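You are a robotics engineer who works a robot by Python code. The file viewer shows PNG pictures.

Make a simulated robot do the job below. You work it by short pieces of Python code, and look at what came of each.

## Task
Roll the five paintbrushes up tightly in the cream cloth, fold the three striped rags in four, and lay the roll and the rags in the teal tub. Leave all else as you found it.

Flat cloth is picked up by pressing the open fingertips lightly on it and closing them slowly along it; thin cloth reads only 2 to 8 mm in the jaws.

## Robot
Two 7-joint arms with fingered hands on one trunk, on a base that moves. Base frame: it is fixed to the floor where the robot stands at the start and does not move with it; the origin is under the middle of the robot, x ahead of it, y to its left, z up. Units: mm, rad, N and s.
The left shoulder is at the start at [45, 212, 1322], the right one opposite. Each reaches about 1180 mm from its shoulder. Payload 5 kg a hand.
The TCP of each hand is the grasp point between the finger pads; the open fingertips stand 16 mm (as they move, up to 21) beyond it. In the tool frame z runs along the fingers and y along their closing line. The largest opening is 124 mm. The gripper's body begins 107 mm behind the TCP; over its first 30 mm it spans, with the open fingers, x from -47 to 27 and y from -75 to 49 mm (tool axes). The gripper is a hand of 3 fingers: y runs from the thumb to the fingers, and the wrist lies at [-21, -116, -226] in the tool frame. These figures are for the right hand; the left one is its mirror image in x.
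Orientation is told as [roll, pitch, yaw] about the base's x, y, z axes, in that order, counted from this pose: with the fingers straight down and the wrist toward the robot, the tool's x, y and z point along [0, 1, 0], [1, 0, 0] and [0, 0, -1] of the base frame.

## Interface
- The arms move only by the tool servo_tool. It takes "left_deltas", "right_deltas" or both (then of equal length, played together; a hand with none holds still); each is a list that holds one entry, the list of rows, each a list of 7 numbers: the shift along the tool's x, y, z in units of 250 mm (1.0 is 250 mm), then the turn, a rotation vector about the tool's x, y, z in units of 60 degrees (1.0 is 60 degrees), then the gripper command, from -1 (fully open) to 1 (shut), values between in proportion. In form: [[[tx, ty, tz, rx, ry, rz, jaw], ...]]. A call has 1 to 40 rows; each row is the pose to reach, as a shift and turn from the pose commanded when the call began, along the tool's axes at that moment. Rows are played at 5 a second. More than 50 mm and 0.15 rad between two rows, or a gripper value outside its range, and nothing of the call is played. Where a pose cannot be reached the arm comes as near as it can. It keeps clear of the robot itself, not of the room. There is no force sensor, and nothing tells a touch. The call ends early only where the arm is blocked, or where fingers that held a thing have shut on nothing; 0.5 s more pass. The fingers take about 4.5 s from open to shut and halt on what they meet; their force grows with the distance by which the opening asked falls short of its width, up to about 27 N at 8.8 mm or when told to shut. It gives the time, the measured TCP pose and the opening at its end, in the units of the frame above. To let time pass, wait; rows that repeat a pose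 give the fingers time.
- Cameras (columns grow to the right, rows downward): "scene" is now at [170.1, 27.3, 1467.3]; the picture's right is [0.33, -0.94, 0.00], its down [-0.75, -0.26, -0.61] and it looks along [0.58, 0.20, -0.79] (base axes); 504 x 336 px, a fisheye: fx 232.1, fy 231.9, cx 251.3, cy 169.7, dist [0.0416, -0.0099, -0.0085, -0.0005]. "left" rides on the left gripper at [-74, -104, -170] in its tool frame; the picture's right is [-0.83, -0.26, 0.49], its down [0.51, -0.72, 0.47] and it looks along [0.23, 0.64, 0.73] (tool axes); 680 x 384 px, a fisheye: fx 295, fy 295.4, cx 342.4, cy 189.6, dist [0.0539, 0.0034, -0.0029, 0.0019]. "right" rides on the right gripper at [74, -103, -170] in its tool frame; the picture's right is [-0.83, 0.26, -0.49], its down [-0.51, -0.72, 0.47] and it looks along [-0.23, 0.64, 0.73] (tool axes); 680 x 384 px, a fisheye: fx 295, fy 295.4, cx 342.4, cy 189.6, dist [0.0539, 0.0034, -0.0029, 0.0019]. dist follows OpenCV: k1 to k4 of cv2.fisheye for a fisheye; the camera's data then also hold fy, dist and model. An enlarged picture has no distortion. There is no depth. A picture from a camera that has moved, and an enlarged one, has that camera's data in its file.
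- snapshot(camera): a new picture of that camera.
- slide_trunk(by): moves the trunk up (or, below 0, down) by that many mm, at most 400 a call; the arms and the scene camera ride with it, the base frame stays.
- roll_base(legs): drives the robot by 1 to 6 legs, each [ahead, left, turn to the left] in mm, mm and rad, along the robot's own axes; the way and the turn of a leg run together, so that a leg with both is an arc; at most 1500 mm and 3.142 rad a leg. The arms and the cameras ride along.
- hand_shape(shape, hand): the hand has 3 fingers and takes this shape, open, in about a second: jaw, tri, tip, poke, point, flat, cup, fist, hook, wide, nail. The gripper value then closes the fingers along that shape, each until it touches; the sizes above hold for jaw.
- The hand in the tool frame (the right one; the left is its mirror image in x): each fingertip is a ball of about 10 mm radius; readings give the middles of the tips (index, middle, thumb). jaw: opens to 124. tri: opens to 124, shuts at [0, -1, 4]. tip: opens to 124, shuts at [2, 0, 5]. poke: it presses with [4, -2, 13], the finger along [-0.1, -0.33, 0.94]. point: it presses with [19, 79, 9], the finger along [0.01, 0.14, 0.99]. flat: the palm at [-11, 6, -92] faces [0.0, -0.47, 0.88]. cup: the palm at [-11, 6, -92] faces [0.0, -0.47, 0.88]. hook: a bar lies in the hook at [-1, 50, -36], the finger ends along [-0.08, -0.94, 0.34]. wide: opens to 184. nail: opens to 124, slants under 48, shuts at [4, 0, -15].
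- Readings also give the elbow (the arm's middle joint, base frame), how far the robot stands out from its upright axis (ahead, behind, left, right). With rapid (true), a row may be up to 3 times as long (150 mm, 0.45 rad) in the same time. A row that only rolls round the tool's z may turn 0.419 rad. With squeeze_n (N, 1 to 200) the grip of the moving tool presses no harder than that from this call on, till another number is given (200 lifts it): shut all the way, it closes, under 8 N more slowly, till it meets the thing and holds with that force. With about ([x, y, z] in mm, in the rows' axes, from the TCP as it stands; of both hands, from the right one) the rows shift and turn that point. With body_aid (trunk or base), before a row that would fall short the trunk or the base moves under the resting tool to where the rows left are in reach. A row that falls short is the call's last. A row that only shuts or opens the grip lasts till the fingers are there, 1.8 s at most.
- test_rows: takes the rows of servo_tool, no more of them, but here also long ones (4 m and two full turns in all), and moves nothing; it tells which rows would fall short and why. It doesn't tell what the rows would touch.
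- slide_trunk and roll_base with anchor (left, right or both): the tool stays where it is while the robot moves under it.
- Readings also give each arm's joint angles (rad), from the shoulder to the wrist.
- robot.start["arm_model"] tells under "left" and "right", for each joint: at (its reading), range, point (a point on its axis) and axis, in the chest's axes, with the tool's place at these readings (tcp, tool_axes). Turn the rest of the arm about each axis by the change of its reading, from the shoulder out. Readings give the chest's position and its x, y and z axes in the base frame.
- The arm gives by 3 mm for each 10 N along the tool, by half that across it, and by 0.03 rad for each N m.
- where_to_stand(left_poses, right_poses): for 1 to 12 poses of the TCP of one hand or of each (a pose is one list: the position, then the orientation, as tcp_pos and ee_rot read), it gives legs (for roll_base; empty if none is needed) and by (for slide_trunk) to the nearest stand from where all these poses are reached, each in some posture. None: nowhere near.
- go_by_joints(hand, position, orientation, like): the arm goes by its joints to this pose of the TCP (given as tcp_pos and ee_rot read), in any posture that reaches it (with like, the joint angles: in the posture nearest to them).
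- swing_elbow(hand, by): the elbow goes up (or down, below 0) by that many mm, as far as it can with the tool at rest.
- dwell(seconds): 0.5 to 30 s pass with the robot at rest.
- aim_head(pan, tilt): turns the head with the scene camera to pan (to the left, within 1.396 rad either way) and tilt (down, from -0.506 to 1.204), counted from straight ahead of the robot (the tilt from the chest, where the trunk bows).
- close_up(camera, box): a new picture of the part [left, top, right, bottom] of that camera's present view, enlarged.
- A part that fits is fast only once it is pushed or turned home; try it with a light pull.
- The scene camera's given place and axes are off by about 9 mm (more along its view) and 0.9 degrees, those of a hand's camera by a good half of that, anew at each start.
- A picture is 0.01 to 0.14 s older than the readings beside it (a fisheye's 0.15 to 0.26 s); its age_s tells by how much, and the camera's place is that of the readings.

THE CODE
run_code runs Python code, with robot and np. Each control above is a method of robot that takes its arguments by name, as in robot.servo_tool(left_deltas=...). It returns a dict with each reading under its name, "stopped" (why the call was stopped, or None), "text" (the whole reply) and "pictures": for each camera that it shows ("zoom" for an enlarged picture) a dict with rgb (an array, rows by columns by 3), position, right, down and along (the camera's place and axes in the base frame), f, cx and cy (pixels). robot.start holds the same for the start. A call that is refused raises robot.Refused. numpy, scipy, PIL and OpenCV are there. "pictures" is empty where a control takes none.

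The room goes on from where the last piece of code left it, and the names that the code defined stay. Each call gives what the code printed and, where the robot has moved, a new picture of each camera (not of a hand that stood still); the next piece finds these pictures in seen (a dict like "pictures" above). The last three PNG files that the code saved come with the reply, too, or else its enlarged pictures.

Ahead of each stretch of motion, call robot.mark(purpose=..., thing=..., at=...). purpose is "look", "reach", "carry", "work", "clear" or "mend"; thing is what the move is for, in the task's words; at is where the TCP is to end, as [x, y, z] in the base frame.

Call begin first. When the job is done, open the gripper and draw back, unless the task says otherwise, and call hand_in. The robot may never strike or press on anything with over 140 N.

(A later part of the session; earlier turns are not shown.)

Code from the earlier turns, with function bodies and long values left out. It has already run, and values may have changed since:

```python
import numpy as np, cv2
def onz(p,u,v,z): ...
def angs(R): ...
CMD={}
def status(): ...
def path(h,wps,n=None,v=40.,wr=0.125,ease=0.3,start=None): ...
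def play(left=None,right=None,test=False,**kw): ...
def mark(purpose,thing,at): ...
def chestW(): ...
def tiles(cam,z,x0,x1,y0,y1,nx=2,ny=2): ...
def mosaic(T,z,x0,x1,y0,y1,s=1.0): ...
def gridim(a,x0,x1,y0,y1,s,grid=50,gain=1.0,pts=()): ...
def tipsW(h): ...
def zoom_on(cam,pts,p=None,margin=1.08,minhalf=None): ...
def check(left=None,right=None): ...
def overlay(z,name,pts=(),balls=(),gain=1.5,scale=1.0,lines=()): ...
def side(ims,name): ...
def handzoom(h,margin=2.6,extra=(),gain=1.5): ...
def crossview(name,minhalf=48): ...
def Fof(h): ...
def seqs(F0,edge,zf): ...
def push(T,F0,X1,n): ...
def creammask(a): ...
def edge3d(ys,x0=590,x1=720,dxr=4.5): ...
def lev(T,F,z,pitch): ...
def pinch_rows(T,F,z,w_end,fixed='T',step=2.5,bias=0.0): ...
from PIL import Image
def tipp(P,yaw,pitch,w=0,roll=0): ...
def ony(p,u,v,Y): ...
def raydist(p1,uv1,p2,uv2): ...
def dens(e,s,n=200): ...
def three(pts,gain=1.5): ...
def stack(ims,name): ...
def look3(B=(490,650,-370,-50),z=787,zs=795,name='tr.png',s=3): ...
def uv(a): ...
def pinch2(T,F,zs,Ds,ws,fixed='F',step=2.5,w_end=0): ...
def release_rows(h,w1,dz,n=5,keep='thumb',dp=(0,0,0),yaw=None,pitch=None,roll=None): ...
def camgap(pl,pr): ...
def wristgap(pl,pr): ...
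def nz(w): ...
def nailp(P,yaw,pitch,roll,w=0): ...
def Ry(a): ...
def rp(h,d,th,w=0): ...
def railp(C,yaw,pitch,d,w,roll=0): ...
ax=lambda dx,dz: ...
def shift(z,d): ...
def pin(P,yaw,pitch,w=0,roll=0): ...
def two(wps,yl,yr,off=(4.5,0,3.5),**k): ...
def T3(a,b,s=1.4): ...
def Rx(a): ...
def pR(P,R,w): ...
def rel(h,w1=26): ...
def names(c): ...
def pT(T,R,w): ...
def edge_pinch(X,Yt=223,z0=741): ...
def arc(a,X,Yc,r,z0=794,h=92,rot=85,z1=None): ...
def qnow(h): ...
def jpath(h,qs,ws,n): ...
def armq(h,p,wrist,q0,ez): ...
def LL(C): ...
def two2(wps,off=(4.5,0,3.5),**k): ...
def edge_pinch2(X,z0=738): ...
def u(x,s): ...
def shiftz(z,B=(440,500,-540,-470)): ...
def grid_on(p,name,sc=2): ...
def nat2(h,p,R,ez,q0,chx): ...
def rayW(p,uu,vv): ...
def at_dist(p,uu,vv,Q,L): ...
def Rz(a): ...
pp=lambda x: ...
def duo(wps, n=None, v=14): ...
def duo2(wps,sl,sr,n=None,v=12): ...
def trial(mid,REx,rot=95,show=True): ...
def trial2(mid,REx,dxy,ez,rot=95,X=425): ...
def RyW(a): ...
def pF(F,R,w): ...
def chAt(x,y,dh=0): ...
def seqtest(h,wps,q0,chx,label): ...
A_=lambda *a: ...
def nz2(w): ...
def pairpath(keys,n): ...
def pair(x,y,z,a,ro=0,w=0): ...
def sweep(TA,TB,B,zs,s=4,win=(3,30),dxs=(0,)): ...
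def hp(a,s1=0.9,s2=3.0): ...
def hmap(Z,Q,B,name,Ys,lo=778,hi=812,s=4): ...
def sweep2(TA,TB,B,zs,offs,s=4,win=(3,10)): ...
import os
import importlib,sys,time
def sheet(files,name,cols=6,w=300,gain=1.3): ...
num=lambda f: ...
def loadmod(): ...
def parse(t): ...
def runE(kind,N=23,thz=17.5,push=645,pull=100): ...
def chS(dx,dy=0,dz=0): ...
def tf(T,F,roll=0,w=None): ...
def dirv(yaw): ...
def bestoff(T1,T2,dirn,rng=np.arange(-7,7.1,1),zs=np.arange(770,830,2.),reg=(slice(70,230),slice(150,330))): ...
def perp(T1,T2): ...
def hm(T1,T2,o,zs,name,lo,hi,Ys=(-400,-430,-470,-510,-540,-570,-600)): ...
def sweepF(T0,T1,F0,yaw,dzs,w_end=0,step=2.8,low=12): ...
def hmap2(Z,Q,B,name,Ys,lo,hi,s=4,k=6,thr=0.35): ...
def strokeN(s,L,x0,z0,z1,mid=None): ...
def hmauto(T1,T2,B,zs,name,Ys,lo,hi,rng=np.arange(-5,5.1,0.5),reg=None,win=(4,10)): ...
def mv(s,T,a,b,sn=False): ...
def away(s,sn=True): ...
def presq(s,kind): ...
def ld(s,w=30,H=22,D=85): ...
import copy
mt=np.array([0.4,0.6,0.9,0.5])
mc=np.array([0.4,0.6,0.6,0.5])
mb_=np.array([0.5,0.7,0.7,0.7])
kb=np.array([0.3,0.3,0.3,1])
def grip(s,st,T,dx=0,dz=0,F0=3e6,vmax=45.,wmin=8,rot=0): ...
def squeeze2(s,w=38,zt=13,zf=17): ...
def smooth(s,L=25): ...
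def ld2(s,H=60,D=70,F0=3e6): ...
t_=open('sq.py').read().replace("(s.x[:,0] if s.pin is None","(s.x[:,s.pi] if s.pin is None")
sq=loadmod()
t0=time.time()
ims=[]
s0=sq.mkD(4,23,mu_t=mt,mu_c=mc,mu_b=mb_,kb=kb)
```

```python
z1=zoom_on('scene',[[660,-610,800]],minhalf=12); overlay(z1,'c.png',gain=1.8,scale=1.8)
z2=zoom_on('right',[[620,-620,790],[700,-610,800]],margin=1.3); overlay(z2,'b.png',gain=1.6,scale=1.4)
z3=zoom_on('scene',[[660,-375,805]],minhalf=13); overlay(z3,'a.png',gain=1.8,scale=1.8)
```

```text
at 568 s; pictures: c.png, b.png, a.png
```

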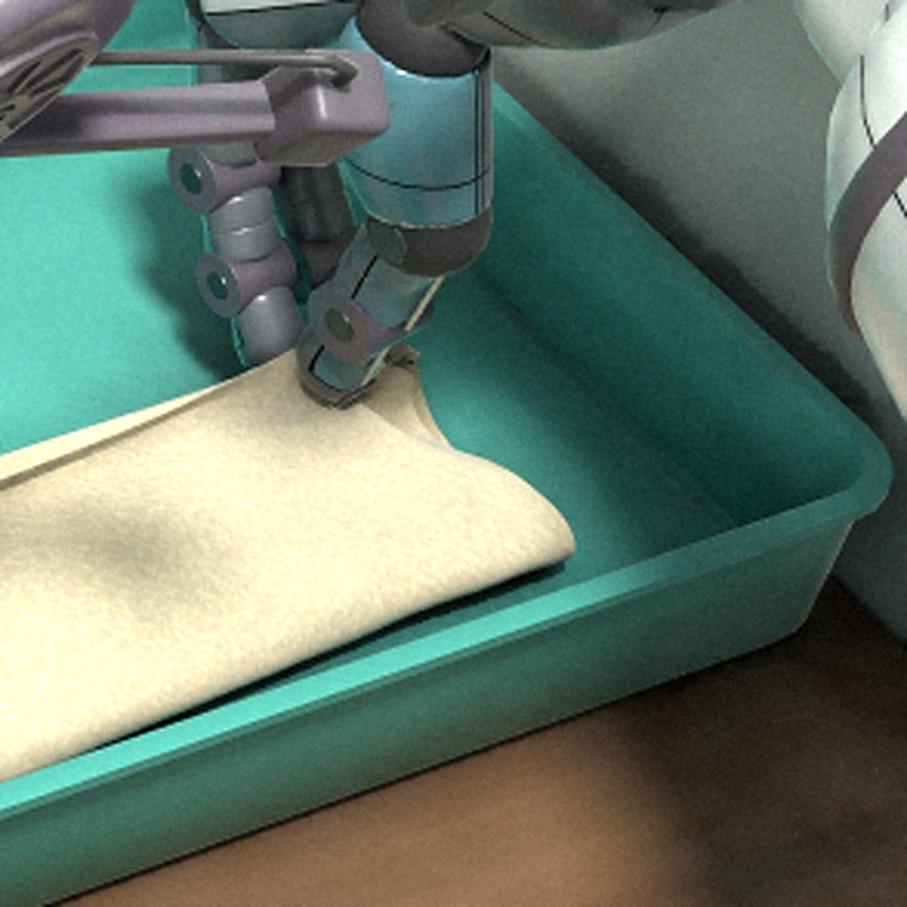

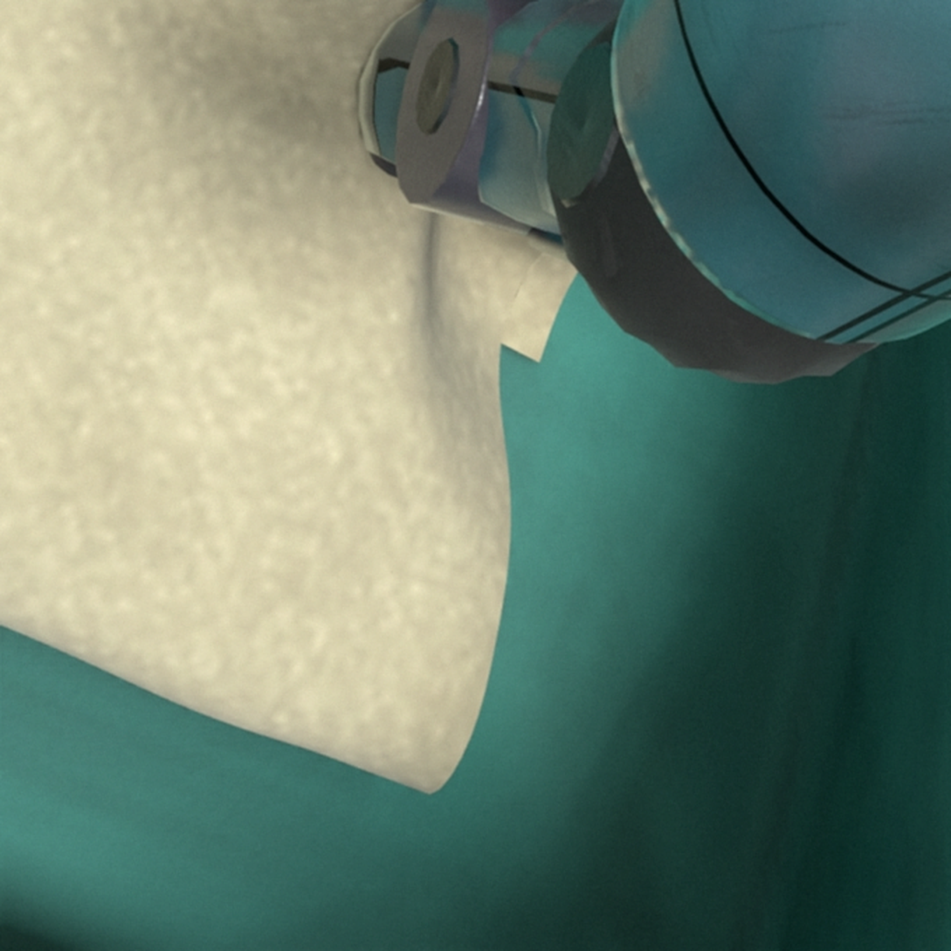

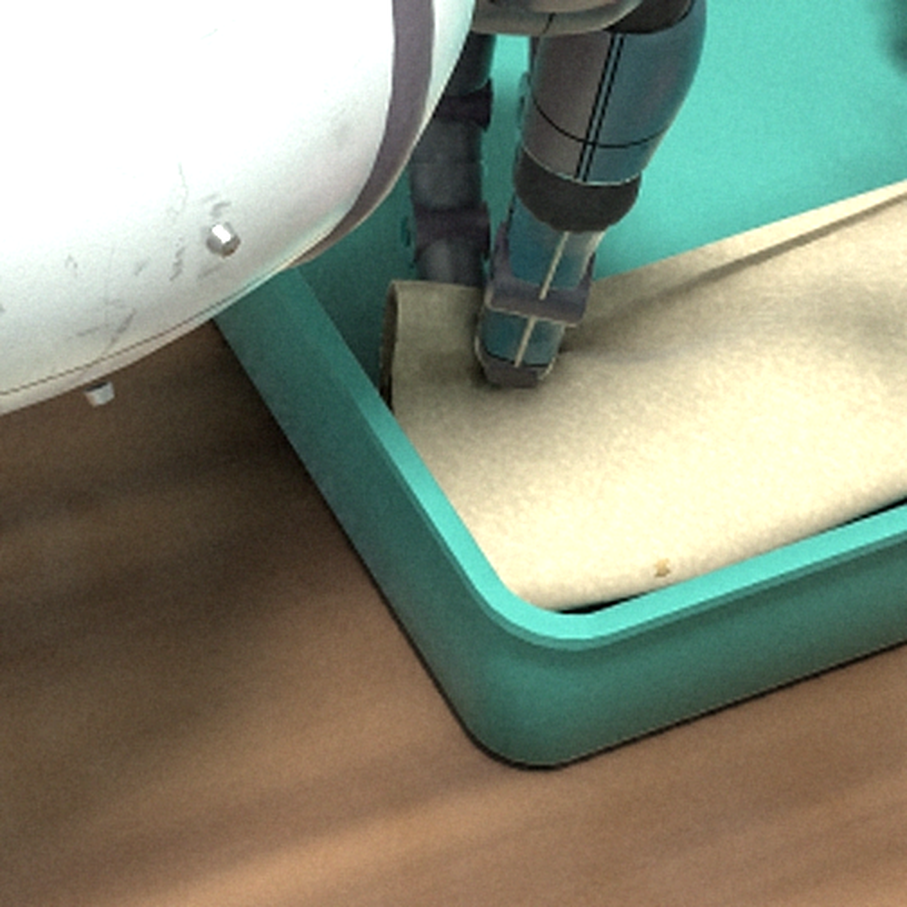

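```python
YAW={'left':-22,'right':5}; ROLL={'left':-5,'right':3}; FZ={'left':783.3,'right':786.0}   # tub floor in each arm's frame
def th(h,x,y,hT,hF,L):
    """jaw pose: thumb ball at x,y, hT over the floor; fingers L further on, hF over the floor"""
    T=np.array([x,y,FZ[h]+hT]); F=T+dirv(YAW[h])*L; F[2]=FZ[h]+hF; return tf(T,F,ROLL[h])
def fi(h,x,y,hT,hF,L):
    F=np.array([x,y,FZ[h]+hF]); T=F-dirv(YAW[h])*L; T[2]=FZ[h]+hT; return tf(T,F,ROLL[h])
l0=CMD['left']; r0=CMD['right']
l1=[l0[0]+[-3,0,5],l0[1],22]; r1=[r0[0]+[-3,0,5],r0[1],22]
l2=th('left',645,-412,60,52,66); r2=th('right',648,-580,60,52,62)
l3=th('left',610,-422,42,42,104); r3=th('right',612,-570,42,42,98)
pl=path('left',[l1],n=5,ease=0.01); pr=path('right',[r1],n=5,ease=0.01)
pl+=path('left',[l2,l3],start=pl[-1],n=13); pr+=path('right',[r2,r3],start=pr[-1],n=13)
check(pl,pr); print(camgap(pl,pr),wristgap(pl,pr),[round(x[2]) for x in pl])
mark('mend','roll of paintbrushes: thumbs to its near side',pr[-1][0])
play(pl,pr); status(); print(tipsW('left'),tipsW('right'))
pts=np.array([[590,-360,800],[720,-360,790],[710,-630,790],[590,-630,800]],float)
zl,zr,zs=three(pts,gain=1.5)
```

```text
left rows 18 err 0.2 0.001 elbow min [ 487.   49. 1106.] max [ 495.   74. 1129.] end [ 487.   73. 1106.] margin [1.52, 0.26, 1.05, 0.95, 2.12, 0.77, 1.74]
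right rows 18 err 0.2 0.0 elbow min [ 117. -530.  996.] max [ 192. -521. 1023.] end [ 117. -528.  996.] margin [1.82, 1.08, 2.29, 1.03, 1.93, 0.69, 2.78]
54.894841700701846 243.60541980480798 [4, 9, 13, 18, 22, 23, 26, 31, 35, 40, 44, 49, 56, 63, 70, 77, 82, 84]
left W [ 658.5 -441.2  829.2] ypr [-22.2   0.1  -5.2] w 65.8 | cmd-meas [-0.2  0.1  0.5] [ 0.2 -0.2  0.2] elbow [ 487.   74. 1106.] q [1.41, -0.09, -1.51, 1.19, 0.52, -1.14, 1.25]
right W [ 661.8 -566.7  832.2] ypr [5.  0.  3.1] w 73.3 | cmd-meas [-1.   0.7  0.2] [-0.1 -0.   0. ] elbow [ 118. -528.  996.] q [0.67, 0.72, -0.14, 1.48, 0.93, -1.15, -0.23]
t 572.5 stopped None trunk [-509.0, 54.0]
[[ 695.7 -466.6  825.3]
 [ 705.8 -443.7  822.8]
 [ 617.  -424.5  824.7]] [[ 709.2 -553.1  827.5]
 [ 710.5 -578.   826. ]
 [ 613.1 -571.4  829.5]]
at 573 s; pictures: scene, right, left, a.png, b.png, c.png
```

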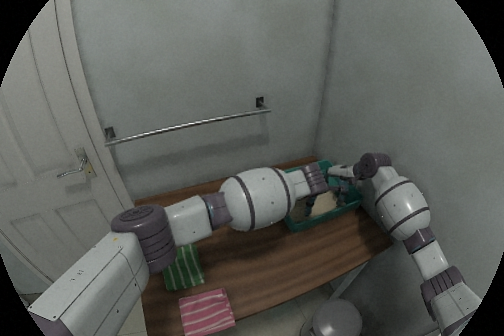

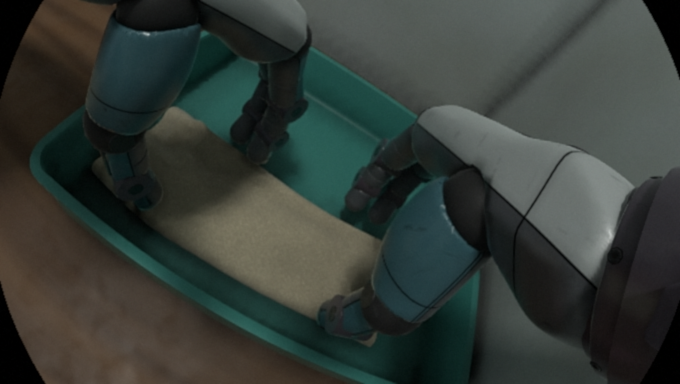

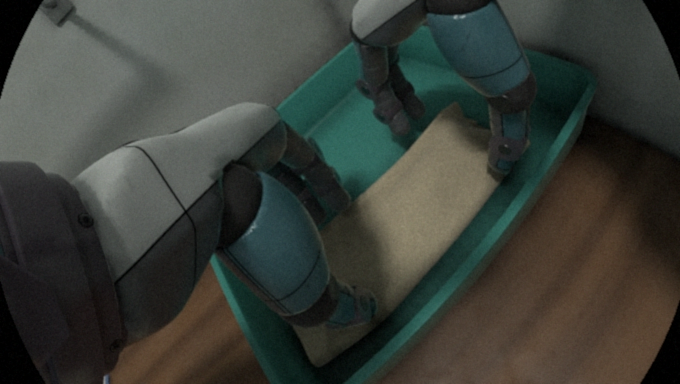

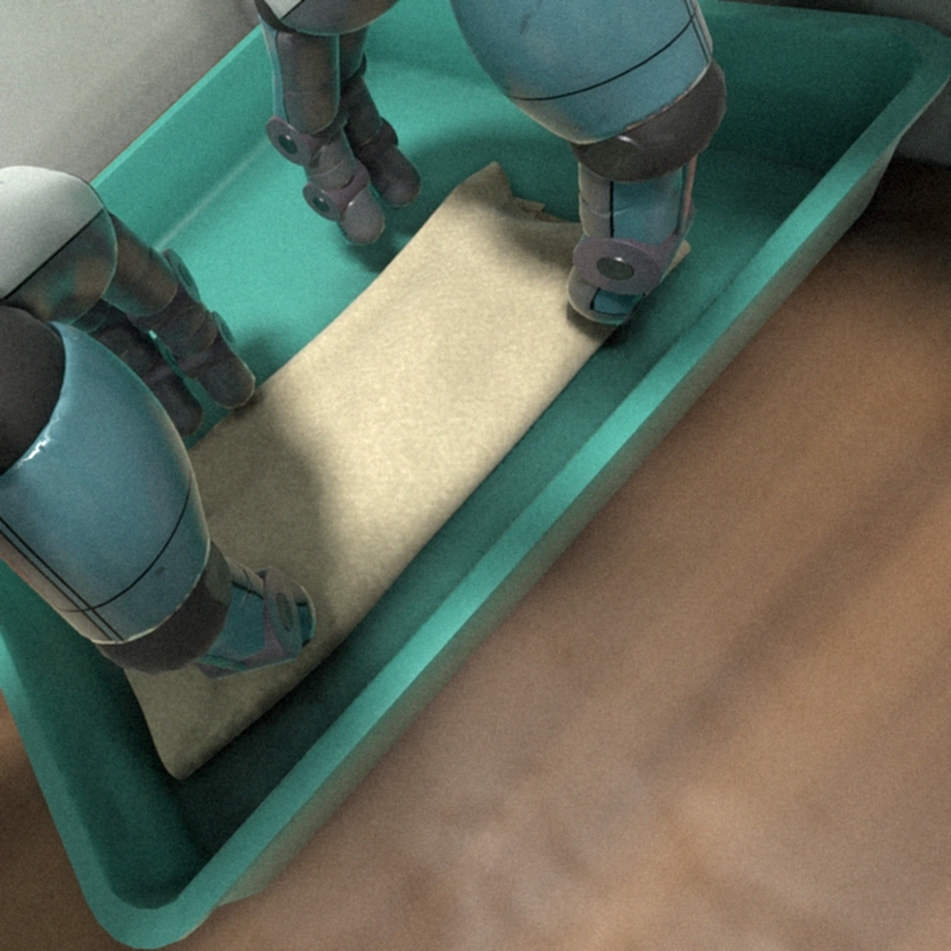

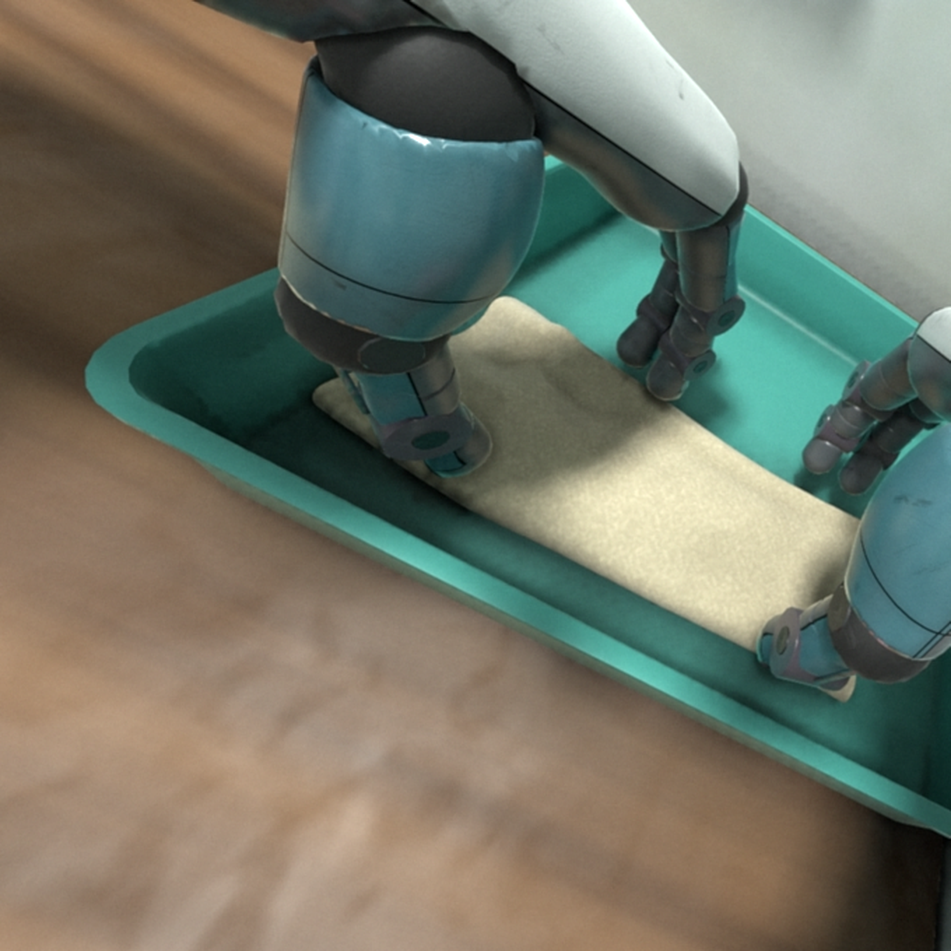

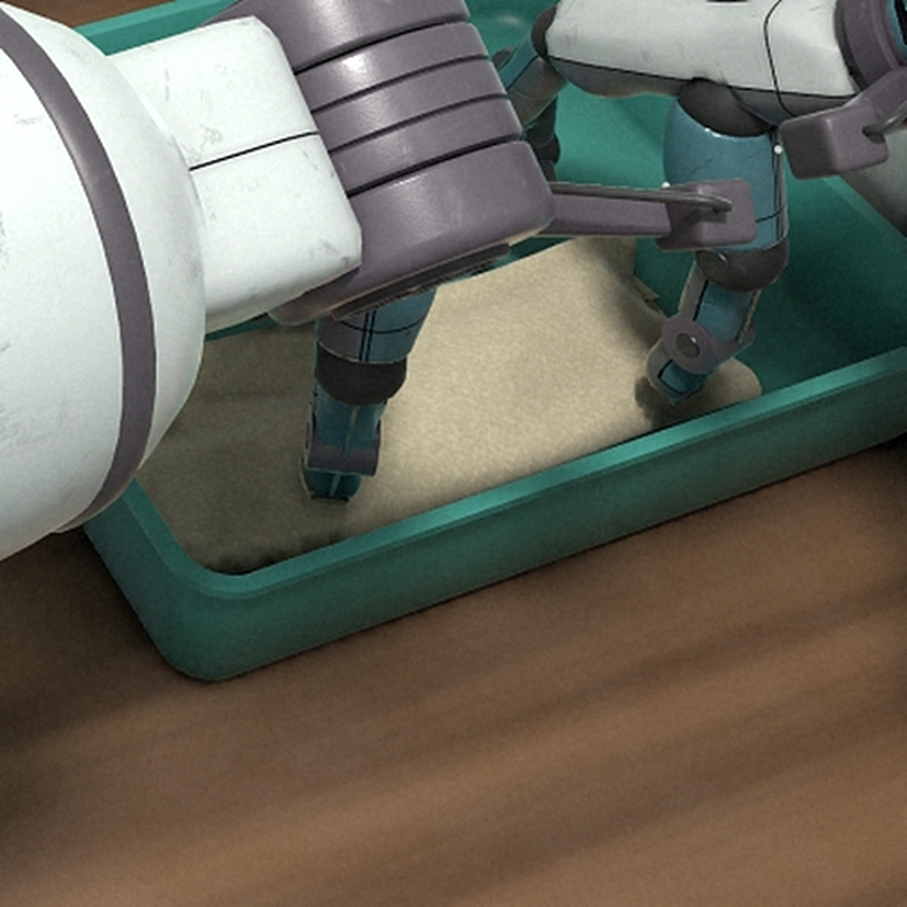

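```python
B=(580,730,-640,-350)
T1=tiles('right',805,*B,1,3); T2=tiles('left',805,*B,1,3)
Z,Q=hmauto(T1,T2,B,np.arange(765,835,0.75),'s.png',[-385,-420,-450,-490,-530,-560,-600],770,830)
stack([gridim(mosaic(T1,797,*B,4),*B,4,gain=1.5,grid=20,pts=tipsW('right')),gridim(mosaic(T2,797,*B,4),*B,4,gain=1.5,grid=20,pts=tipsW('left'))],'tr.png')
# thumb joint of the right hand seen from the left camera; rim
Yt=tipsW('right')[2][1]
print('IP disc',ony(zl,u(615,1.4),u(266,1.4),Yt+12).round(),'tip',tipsW('right')[2].round())
print('rim inner L cam',onz(zl,u(600,1.4),u(425,1.4),838).round(),onz(zl,u(400,1.4),u(655,1.4),838).round(),'R cam',onz(zr,u(400,1.4),u(547,1.4),838).round(),onz(zr,u(750,1.4),u(733,1.4),838).round())
```

```text
offset -3.0 0.61
IP disc [ 606. -559.  850.] tip [ 613. -571.  829.]
rim inner L cam [ 585. -522.  838.] [ 583. -444.  838.] R cam [ 581. -444.  838.] [ 581. -566.  838.]
at 573 s; pictures: s.png, tr.png
```

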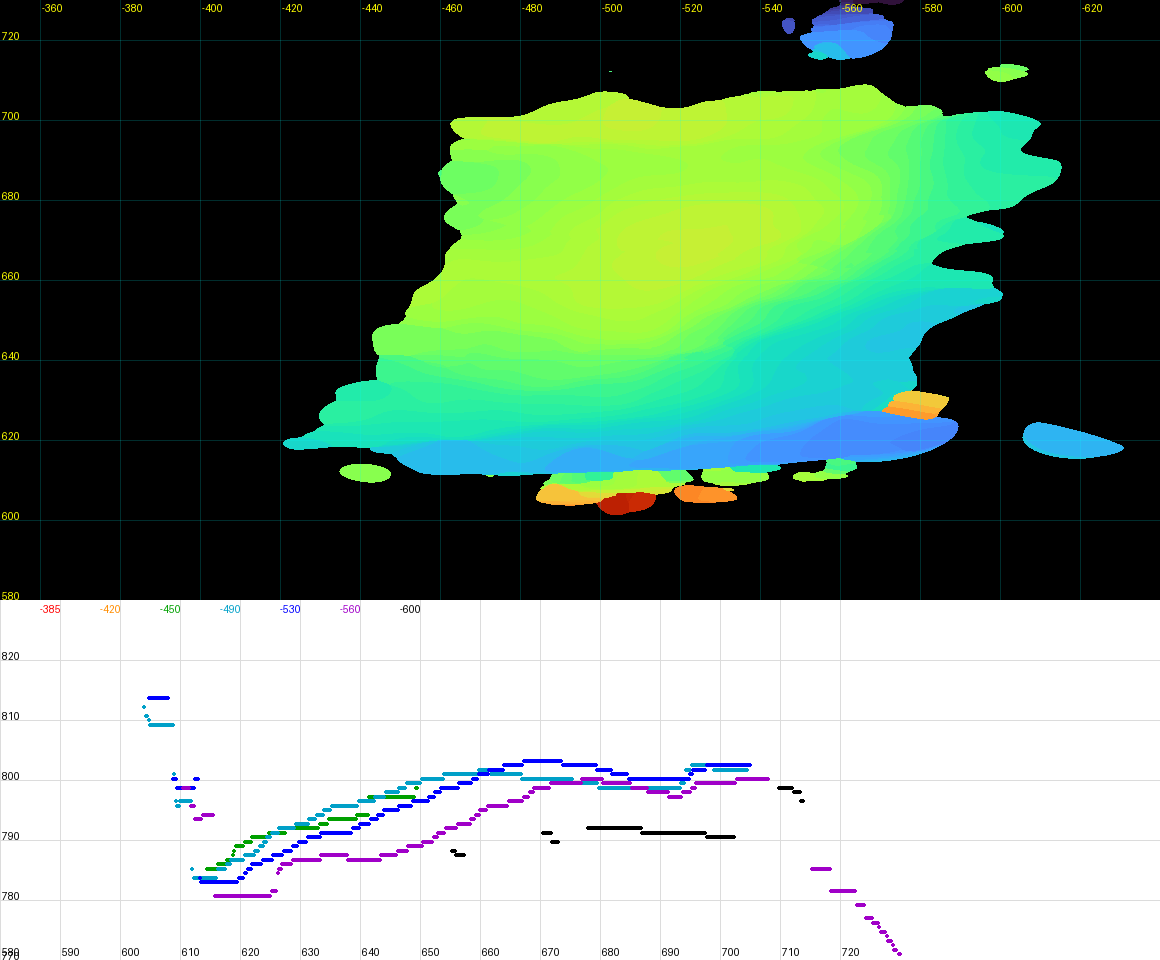

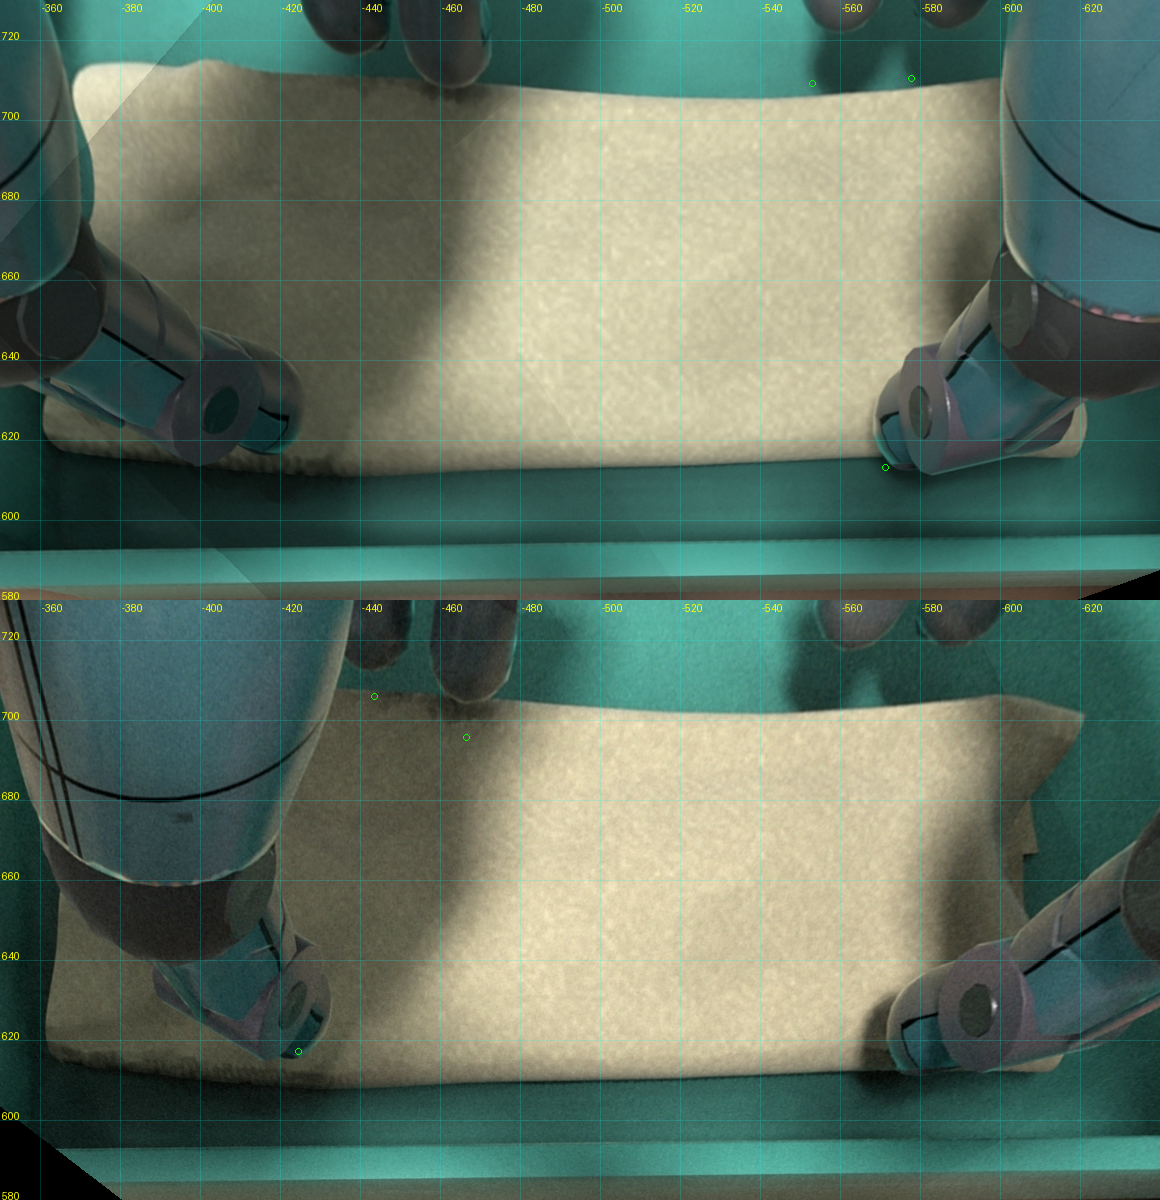

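```python
l4=th('left',604,-422,24,36,114); r4=th('right',607,-568,24,32,110)
l5=th('left',606,-422,13,34,114); r5=th('right',609,-568,13,31,110)
l6=th('left',703,-428,13,34,112); r6=th('right',706,-572,13,31,110)
pl=path('left',[l4,l5],n=7); pr=path('right',[r4,r5],n=7)
pl+=path('left',[l6],start=pl[-1],n=13); pr+=path('right',[r6],start=pr[-1],n=13)
check(pl,pr); print(camgap(pl,pr),angs(l5[1]),angs(r5[1]))
mark('mend','roll of paintbrushes: slide it ahead in the tub',pr[-1][0])
play(pl,pr); status(); print(tipsW('left'),tipsW('right'))
pts=np.array([[690,-360,800],[820,-360,790],[820,-630,790],[690,-630,800]],float)
zl,zr,zs=three(pts,gain=1.5)
```

```text
left rows 20 err 0.1 0.0 elbow min [ 480.   54. 1085.] max [ 487.   87. 1109.] end [ 481.   54. 1109.] margin [1.56, 0.27, 0.99, 0.92, 2.37, 0.87, 1.58]
right rows 20 err 0.2 0.001 elbow min [  86. -526.  974.] max [ 188. -491.  994.] end [ 188. -491.  990.] margin [1.72, 1.0, 2.4, 1.01, 1.89, 0.88, 2.6]
55.193834175385355 [-22.  -10.4  -5. ] [ 5.  -9.3  3. ]
left W [ 753.6 -448.1  811.3] ypr [-22.2 -10.6  -5. ] w 94.0 | cmd-meas [ 0.8 -0.2 -0.2] [-0.  -0.   0.2] elbow [ 482.   55. 1111.] q [1.42, -0.13, -1.56, 0.96, 0.36, -0.9, 1.29]
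right W [ 760.7 -567.7  812. ] ypr [ 5.1 -9.   2.8] w 90.8 | cmd-meas [-0.6  0.2  0.3] [ 0.2 -0.3 -0.1] elbow [ 190. -491.  992.] q [0.82, 0.6, -0.17, 1.22, 0.94, -0.95, -0.4]
t 577.2 stopped None trunk [-509.0, 54.0]
[[ 800.9 -478.7  817.5]
 [ 812.4 -454.7  815.1]
 [ 701.5 -427.2  797. ]] [[ 815.7 -553.8  816.1]
 [ 817.2 -578.7  815.3]
 [ 705.9 -572.3  799.7]]
at 577 s; pictures: scene, right, left, a.png, b.png, c.png
```

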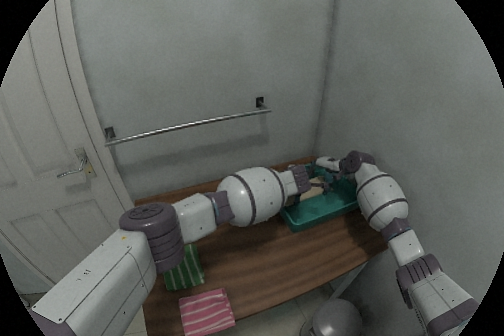

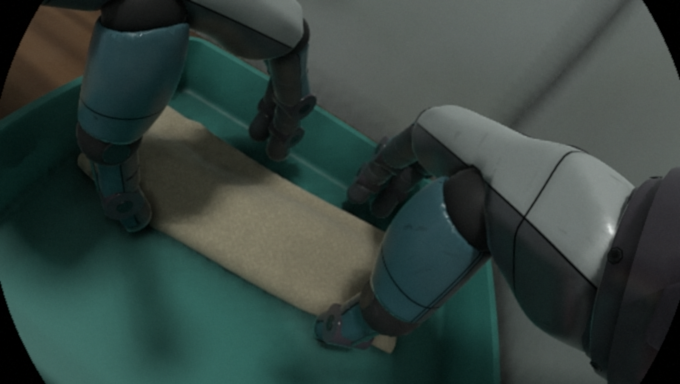

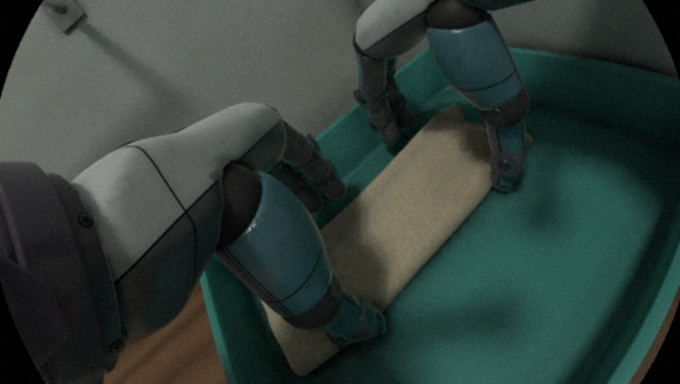

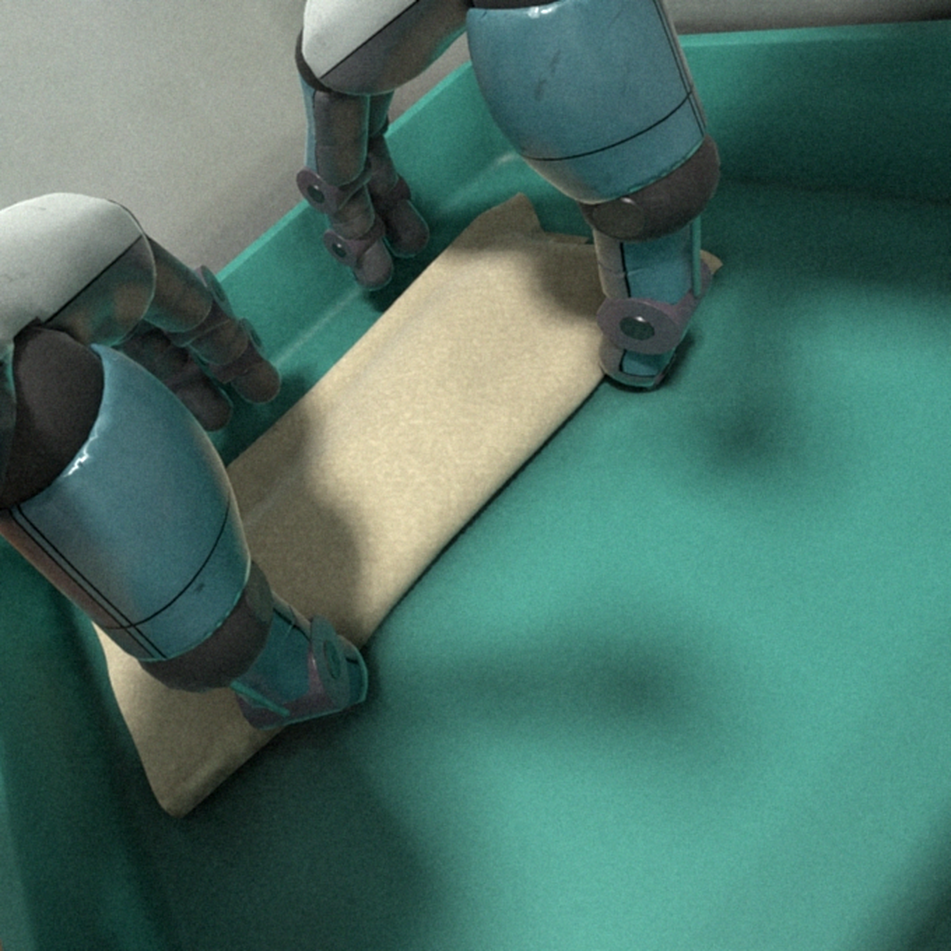

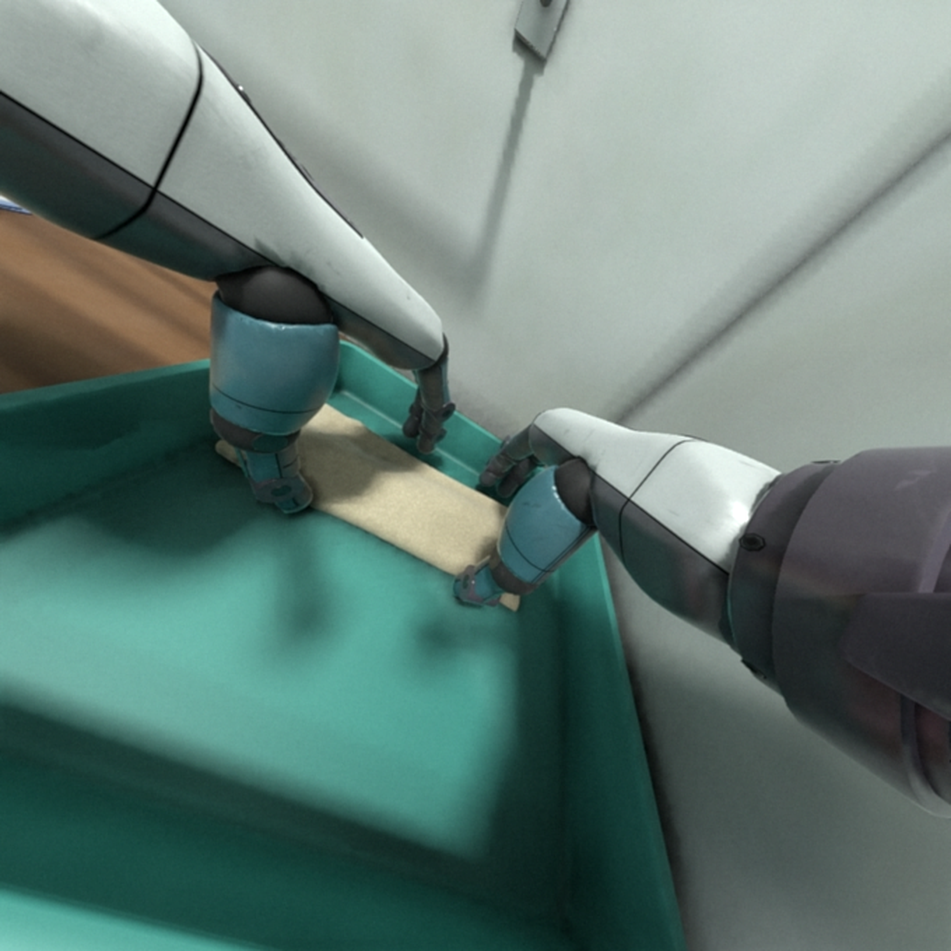

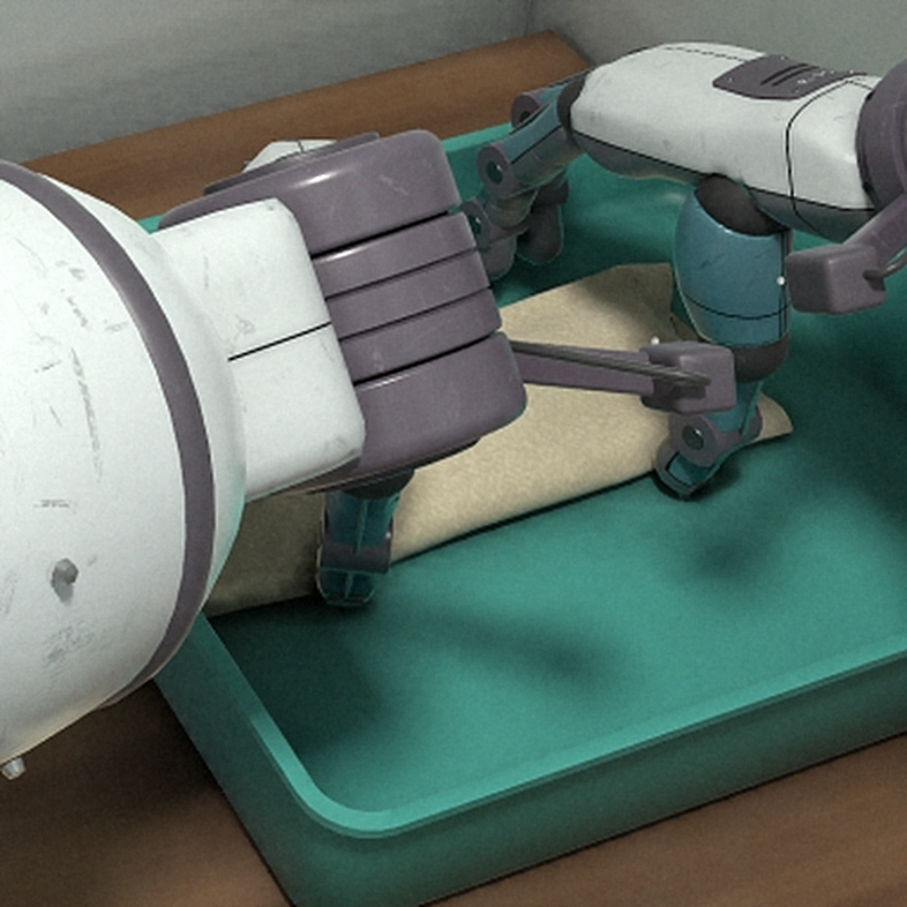

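```python
B=(690,880,-650,-350)
T1=tiles('right',805,*B,2,3); T2=tiles('left',805,*B,2,3)
Z,Q=hmauto(T1,T2,B,np.arange(765,835,0.75),'s.png',[-420,-450,-470,-490,-530,-560,-590],770,830)
stack([gridim(mosaic(T1,806,*B,3.5),*B,3.5,gain=1.5,grid=20,pts=tipsW('right')),gridim(mosaic(T2,803,*B,3.5),*B,3.5,gain=1.5,grid=20,pts=tipsW('left'))],'tr.png')
print('far rim',onz(zl,u(255,1.4),u(240,1.4),838).round(),onz(zl,u(430,1.4),u(100,1.4),838).round(),'floor edge',onz(zl,u(310,1.4),u(335,1.4),786).round(),onz(zl,u(490,1.4),u(168,1.4),786).round())
```

```text
offset -4.5 0.42
far rim [ 857. -525.  838.] [ 850. -635.  838.] floor edge [ 842. -519.  786.] [ 846. -654.  786.]
at 577 s; pictures: s.png, tr.png
```

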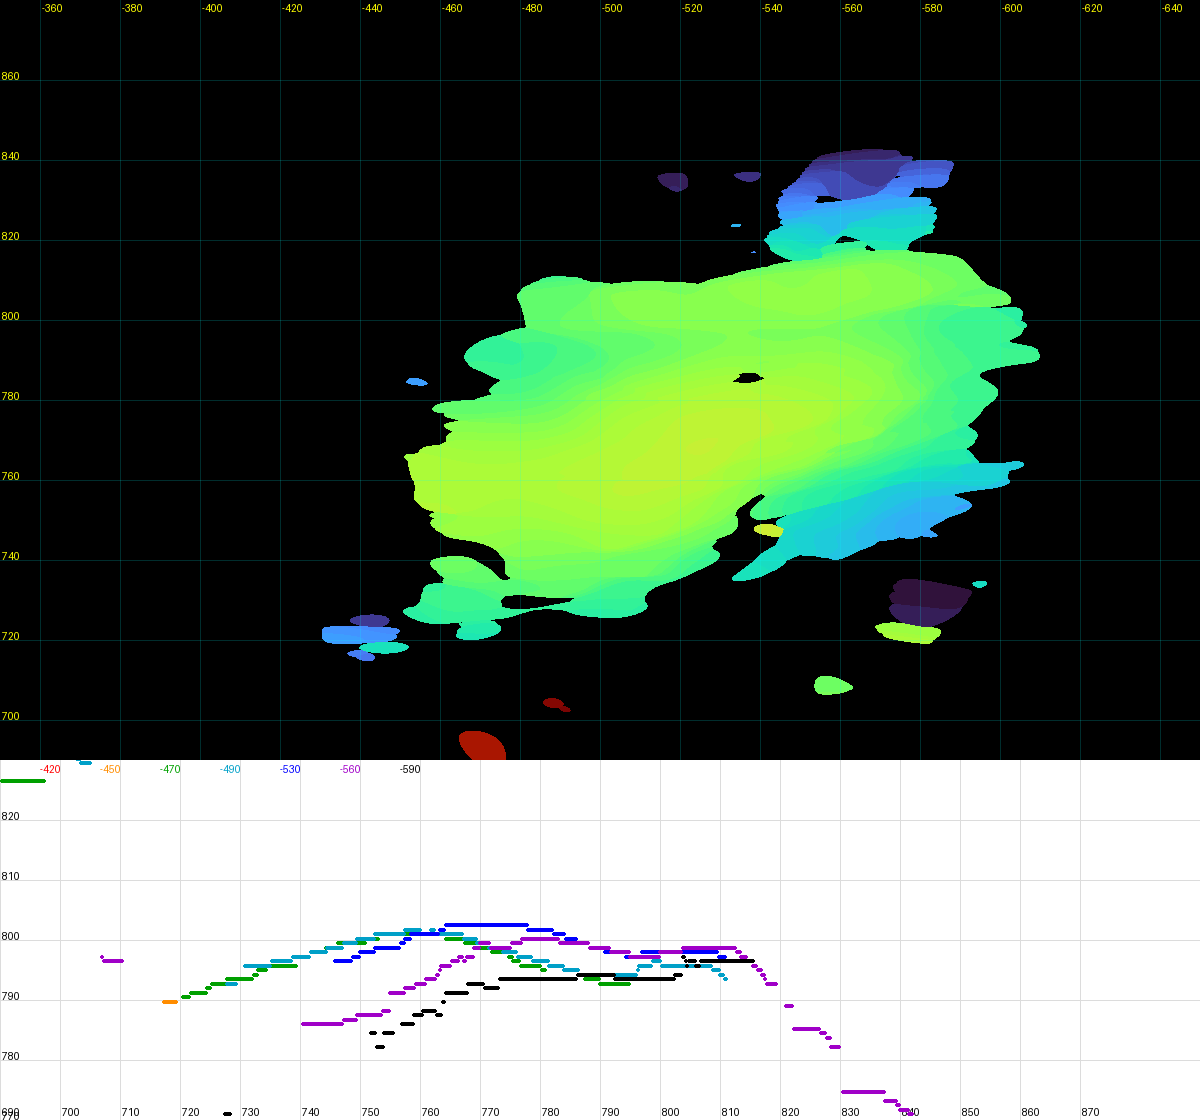

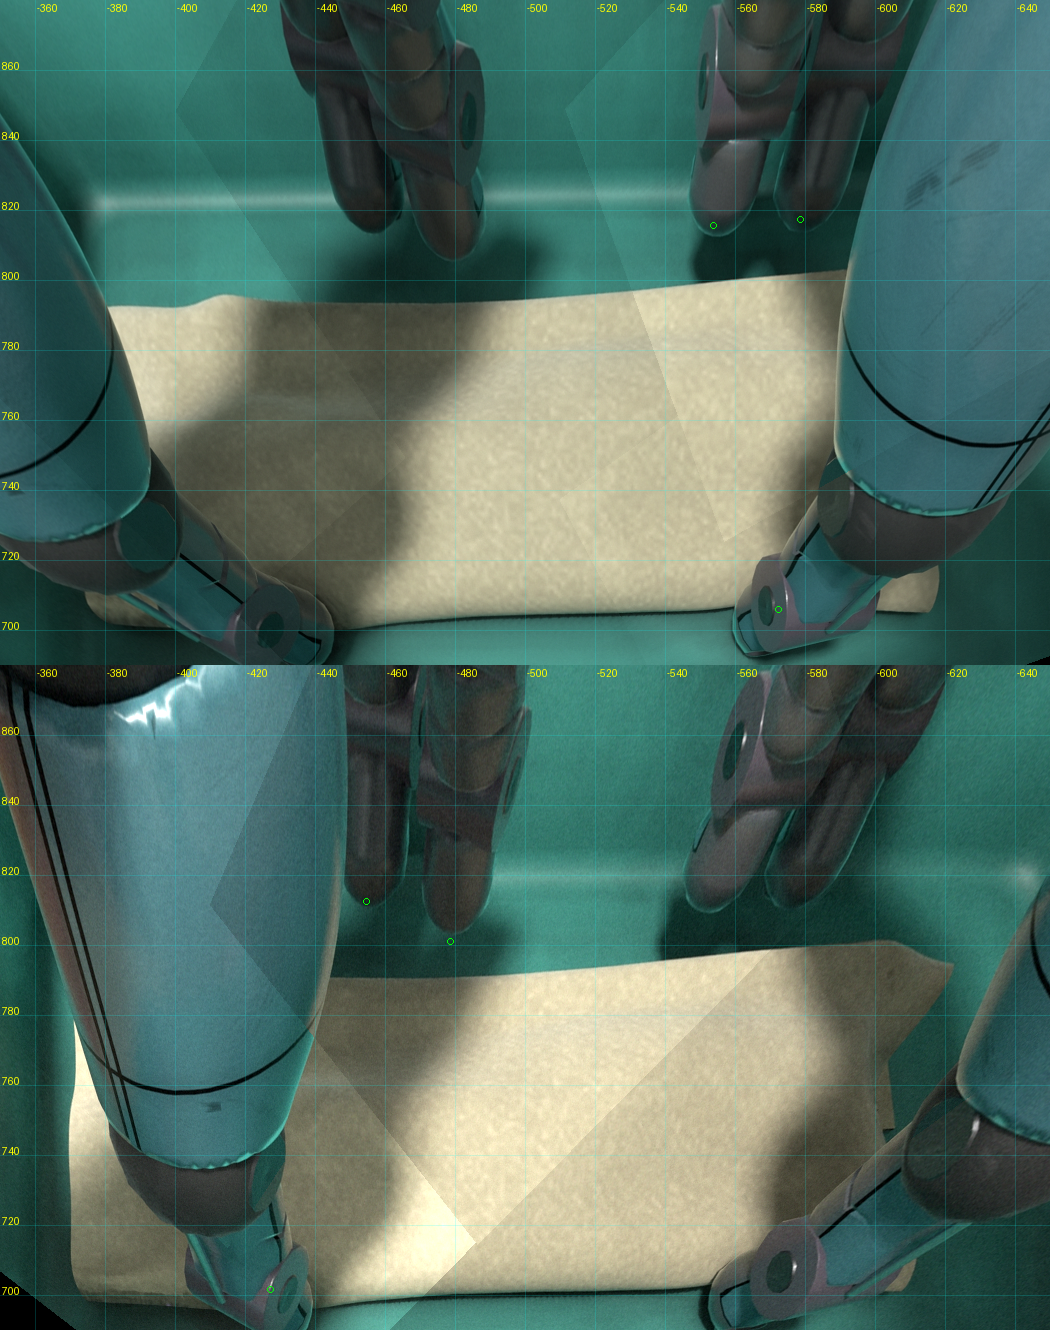

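```python
def sweep3(h,x,y,hT0,hT1,hF0,L0,dzs,dx=0,step=2.6,low=10,w_end=0):
    L1=np.sqrt((20+w_end)**2-dzs**2); n=int(np.ceil((L0-L1)/step)); out=[]
    for k in range(1,n+1):
        f=k/n; L=L0+(L1-L0)*f; g=np.clip((L0-L-low)/(L0-L1-low),0,1); d=dirv(YAW[h])*dx*f
        out.append(th(h,x+d[0],y+d[1],hT0+(hT1-hT0)*f,hF0+(hT1-dzs-hF0)*g,L))
    return out
l1=th('left',700,-427,34,42,110); r1=th('right',703,-571,34,40,110)
l2=th('left',735,-424,48,36,80); r2=th('right',740,-567,48,36,78)
l3=th('left',763,-422,40,22,54); r3=th('right',770,-565,40,22,50)
l4=th('left',766,-423,32,14.5,50); r4=th('right',773,-565,32,14.5,45)
pl=path('left',[l1,l2,l3,l4],n=19); pr=path('right',[r1,r2,r3,r4],n=19)
SL=sweep3('left',766,-423,32,28,14.5,50,4,dx=4); SR=sweep3('right',773,-565,32,28,14.5,45,4,dx=4,step=2.2)
check(pl+SL,pr+SR); print(camgap(pl+SL,pr+SR),angs(l4[1]),angs(r4[1]),[round(x[2]) for x in pl+SL],[round(x[2]) for x in SR])
kl=sum(x[2]>11 for x in SL); kr=sum(x[2]>11 for x in SR)
mark('mend','cream cloth: pinch the long flap',pr[-1][0])
play(pl+SL[:kl],pr+SR[:kr]); status(); print(tipsW('left'),tipsW('right'))
crossview('cv.png',60); side([handzoom('left',3.5),handzoom('right',3.5)],'hz.png')
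```

```text
left rows 31 err 25.4 0.063 elbow min [ 448.  -56. 1112.] max [ 486.   54. 1198.] end [ 463.  -31. 1171.] margin [1.34, 0.01, 0.57, 0.27, 1.16, 1.03, 1.72]
right rows 31 err 0.2 0.001 elbow min [ 189. -498.  992.] max [ 373. -439. 1123.] end [ 298. -474. 1059.] margin [1.62, 0.82, 2.11, 0.49, 1.92, 0.69, 2.6]
38.33797562743114 [-22.   19.3  -5. ] [ 5.  21.3  3. ] [94, 93, 92, 91, 90, 85, 81, 77, 72, 68, 63, 59, 54, 50, 45, 41, 37, 34, 33, 30, 28, 25, 23, 20, 17, 14, 11, 9, 6, 3, 0] [26, 24, 22, 20, 18, 15, 13, 10, 7, 5, 2, 0]
left W [ 780.5 -433.3  827.1] ypr [-22.   13.3  -5.1] w 44.5 | cmd-meas [  3.2   3.6 -15.3] [ 2.1  5.  -0. ] elbow [ 445.  -64. 1187.] q [1.56, -0.41, -1.58, 0.28, 1.2, -0.93, 0.62]
right W [ 794.3 -563.   831.4] ypr [ 4.8 15.5  2.7] w 40.4 | cmd-meas [ -2.3  -0.6 -17.8] [-0.3  6.5  0.1] elbow [ 324. -466. 1081.] q [1.2, 0.5, -0.39, 0.81, 0.78, -1.29, -0.34]
t 581.4 stopped None trunk [-509.0, 54.0]
[[ 805.1 -453.3  816. ]
 [ 814.2 -430.3  813.3]
 [ 749.8 -421.3  831.1]] [[ 821.3 -551.4  819.2]
 [ 824.1 -576.6  815.8]
 [ 764.1 -564.8  836.1]]
at 581 s; pictures: scene, right, left, cv.png, hz.png
```

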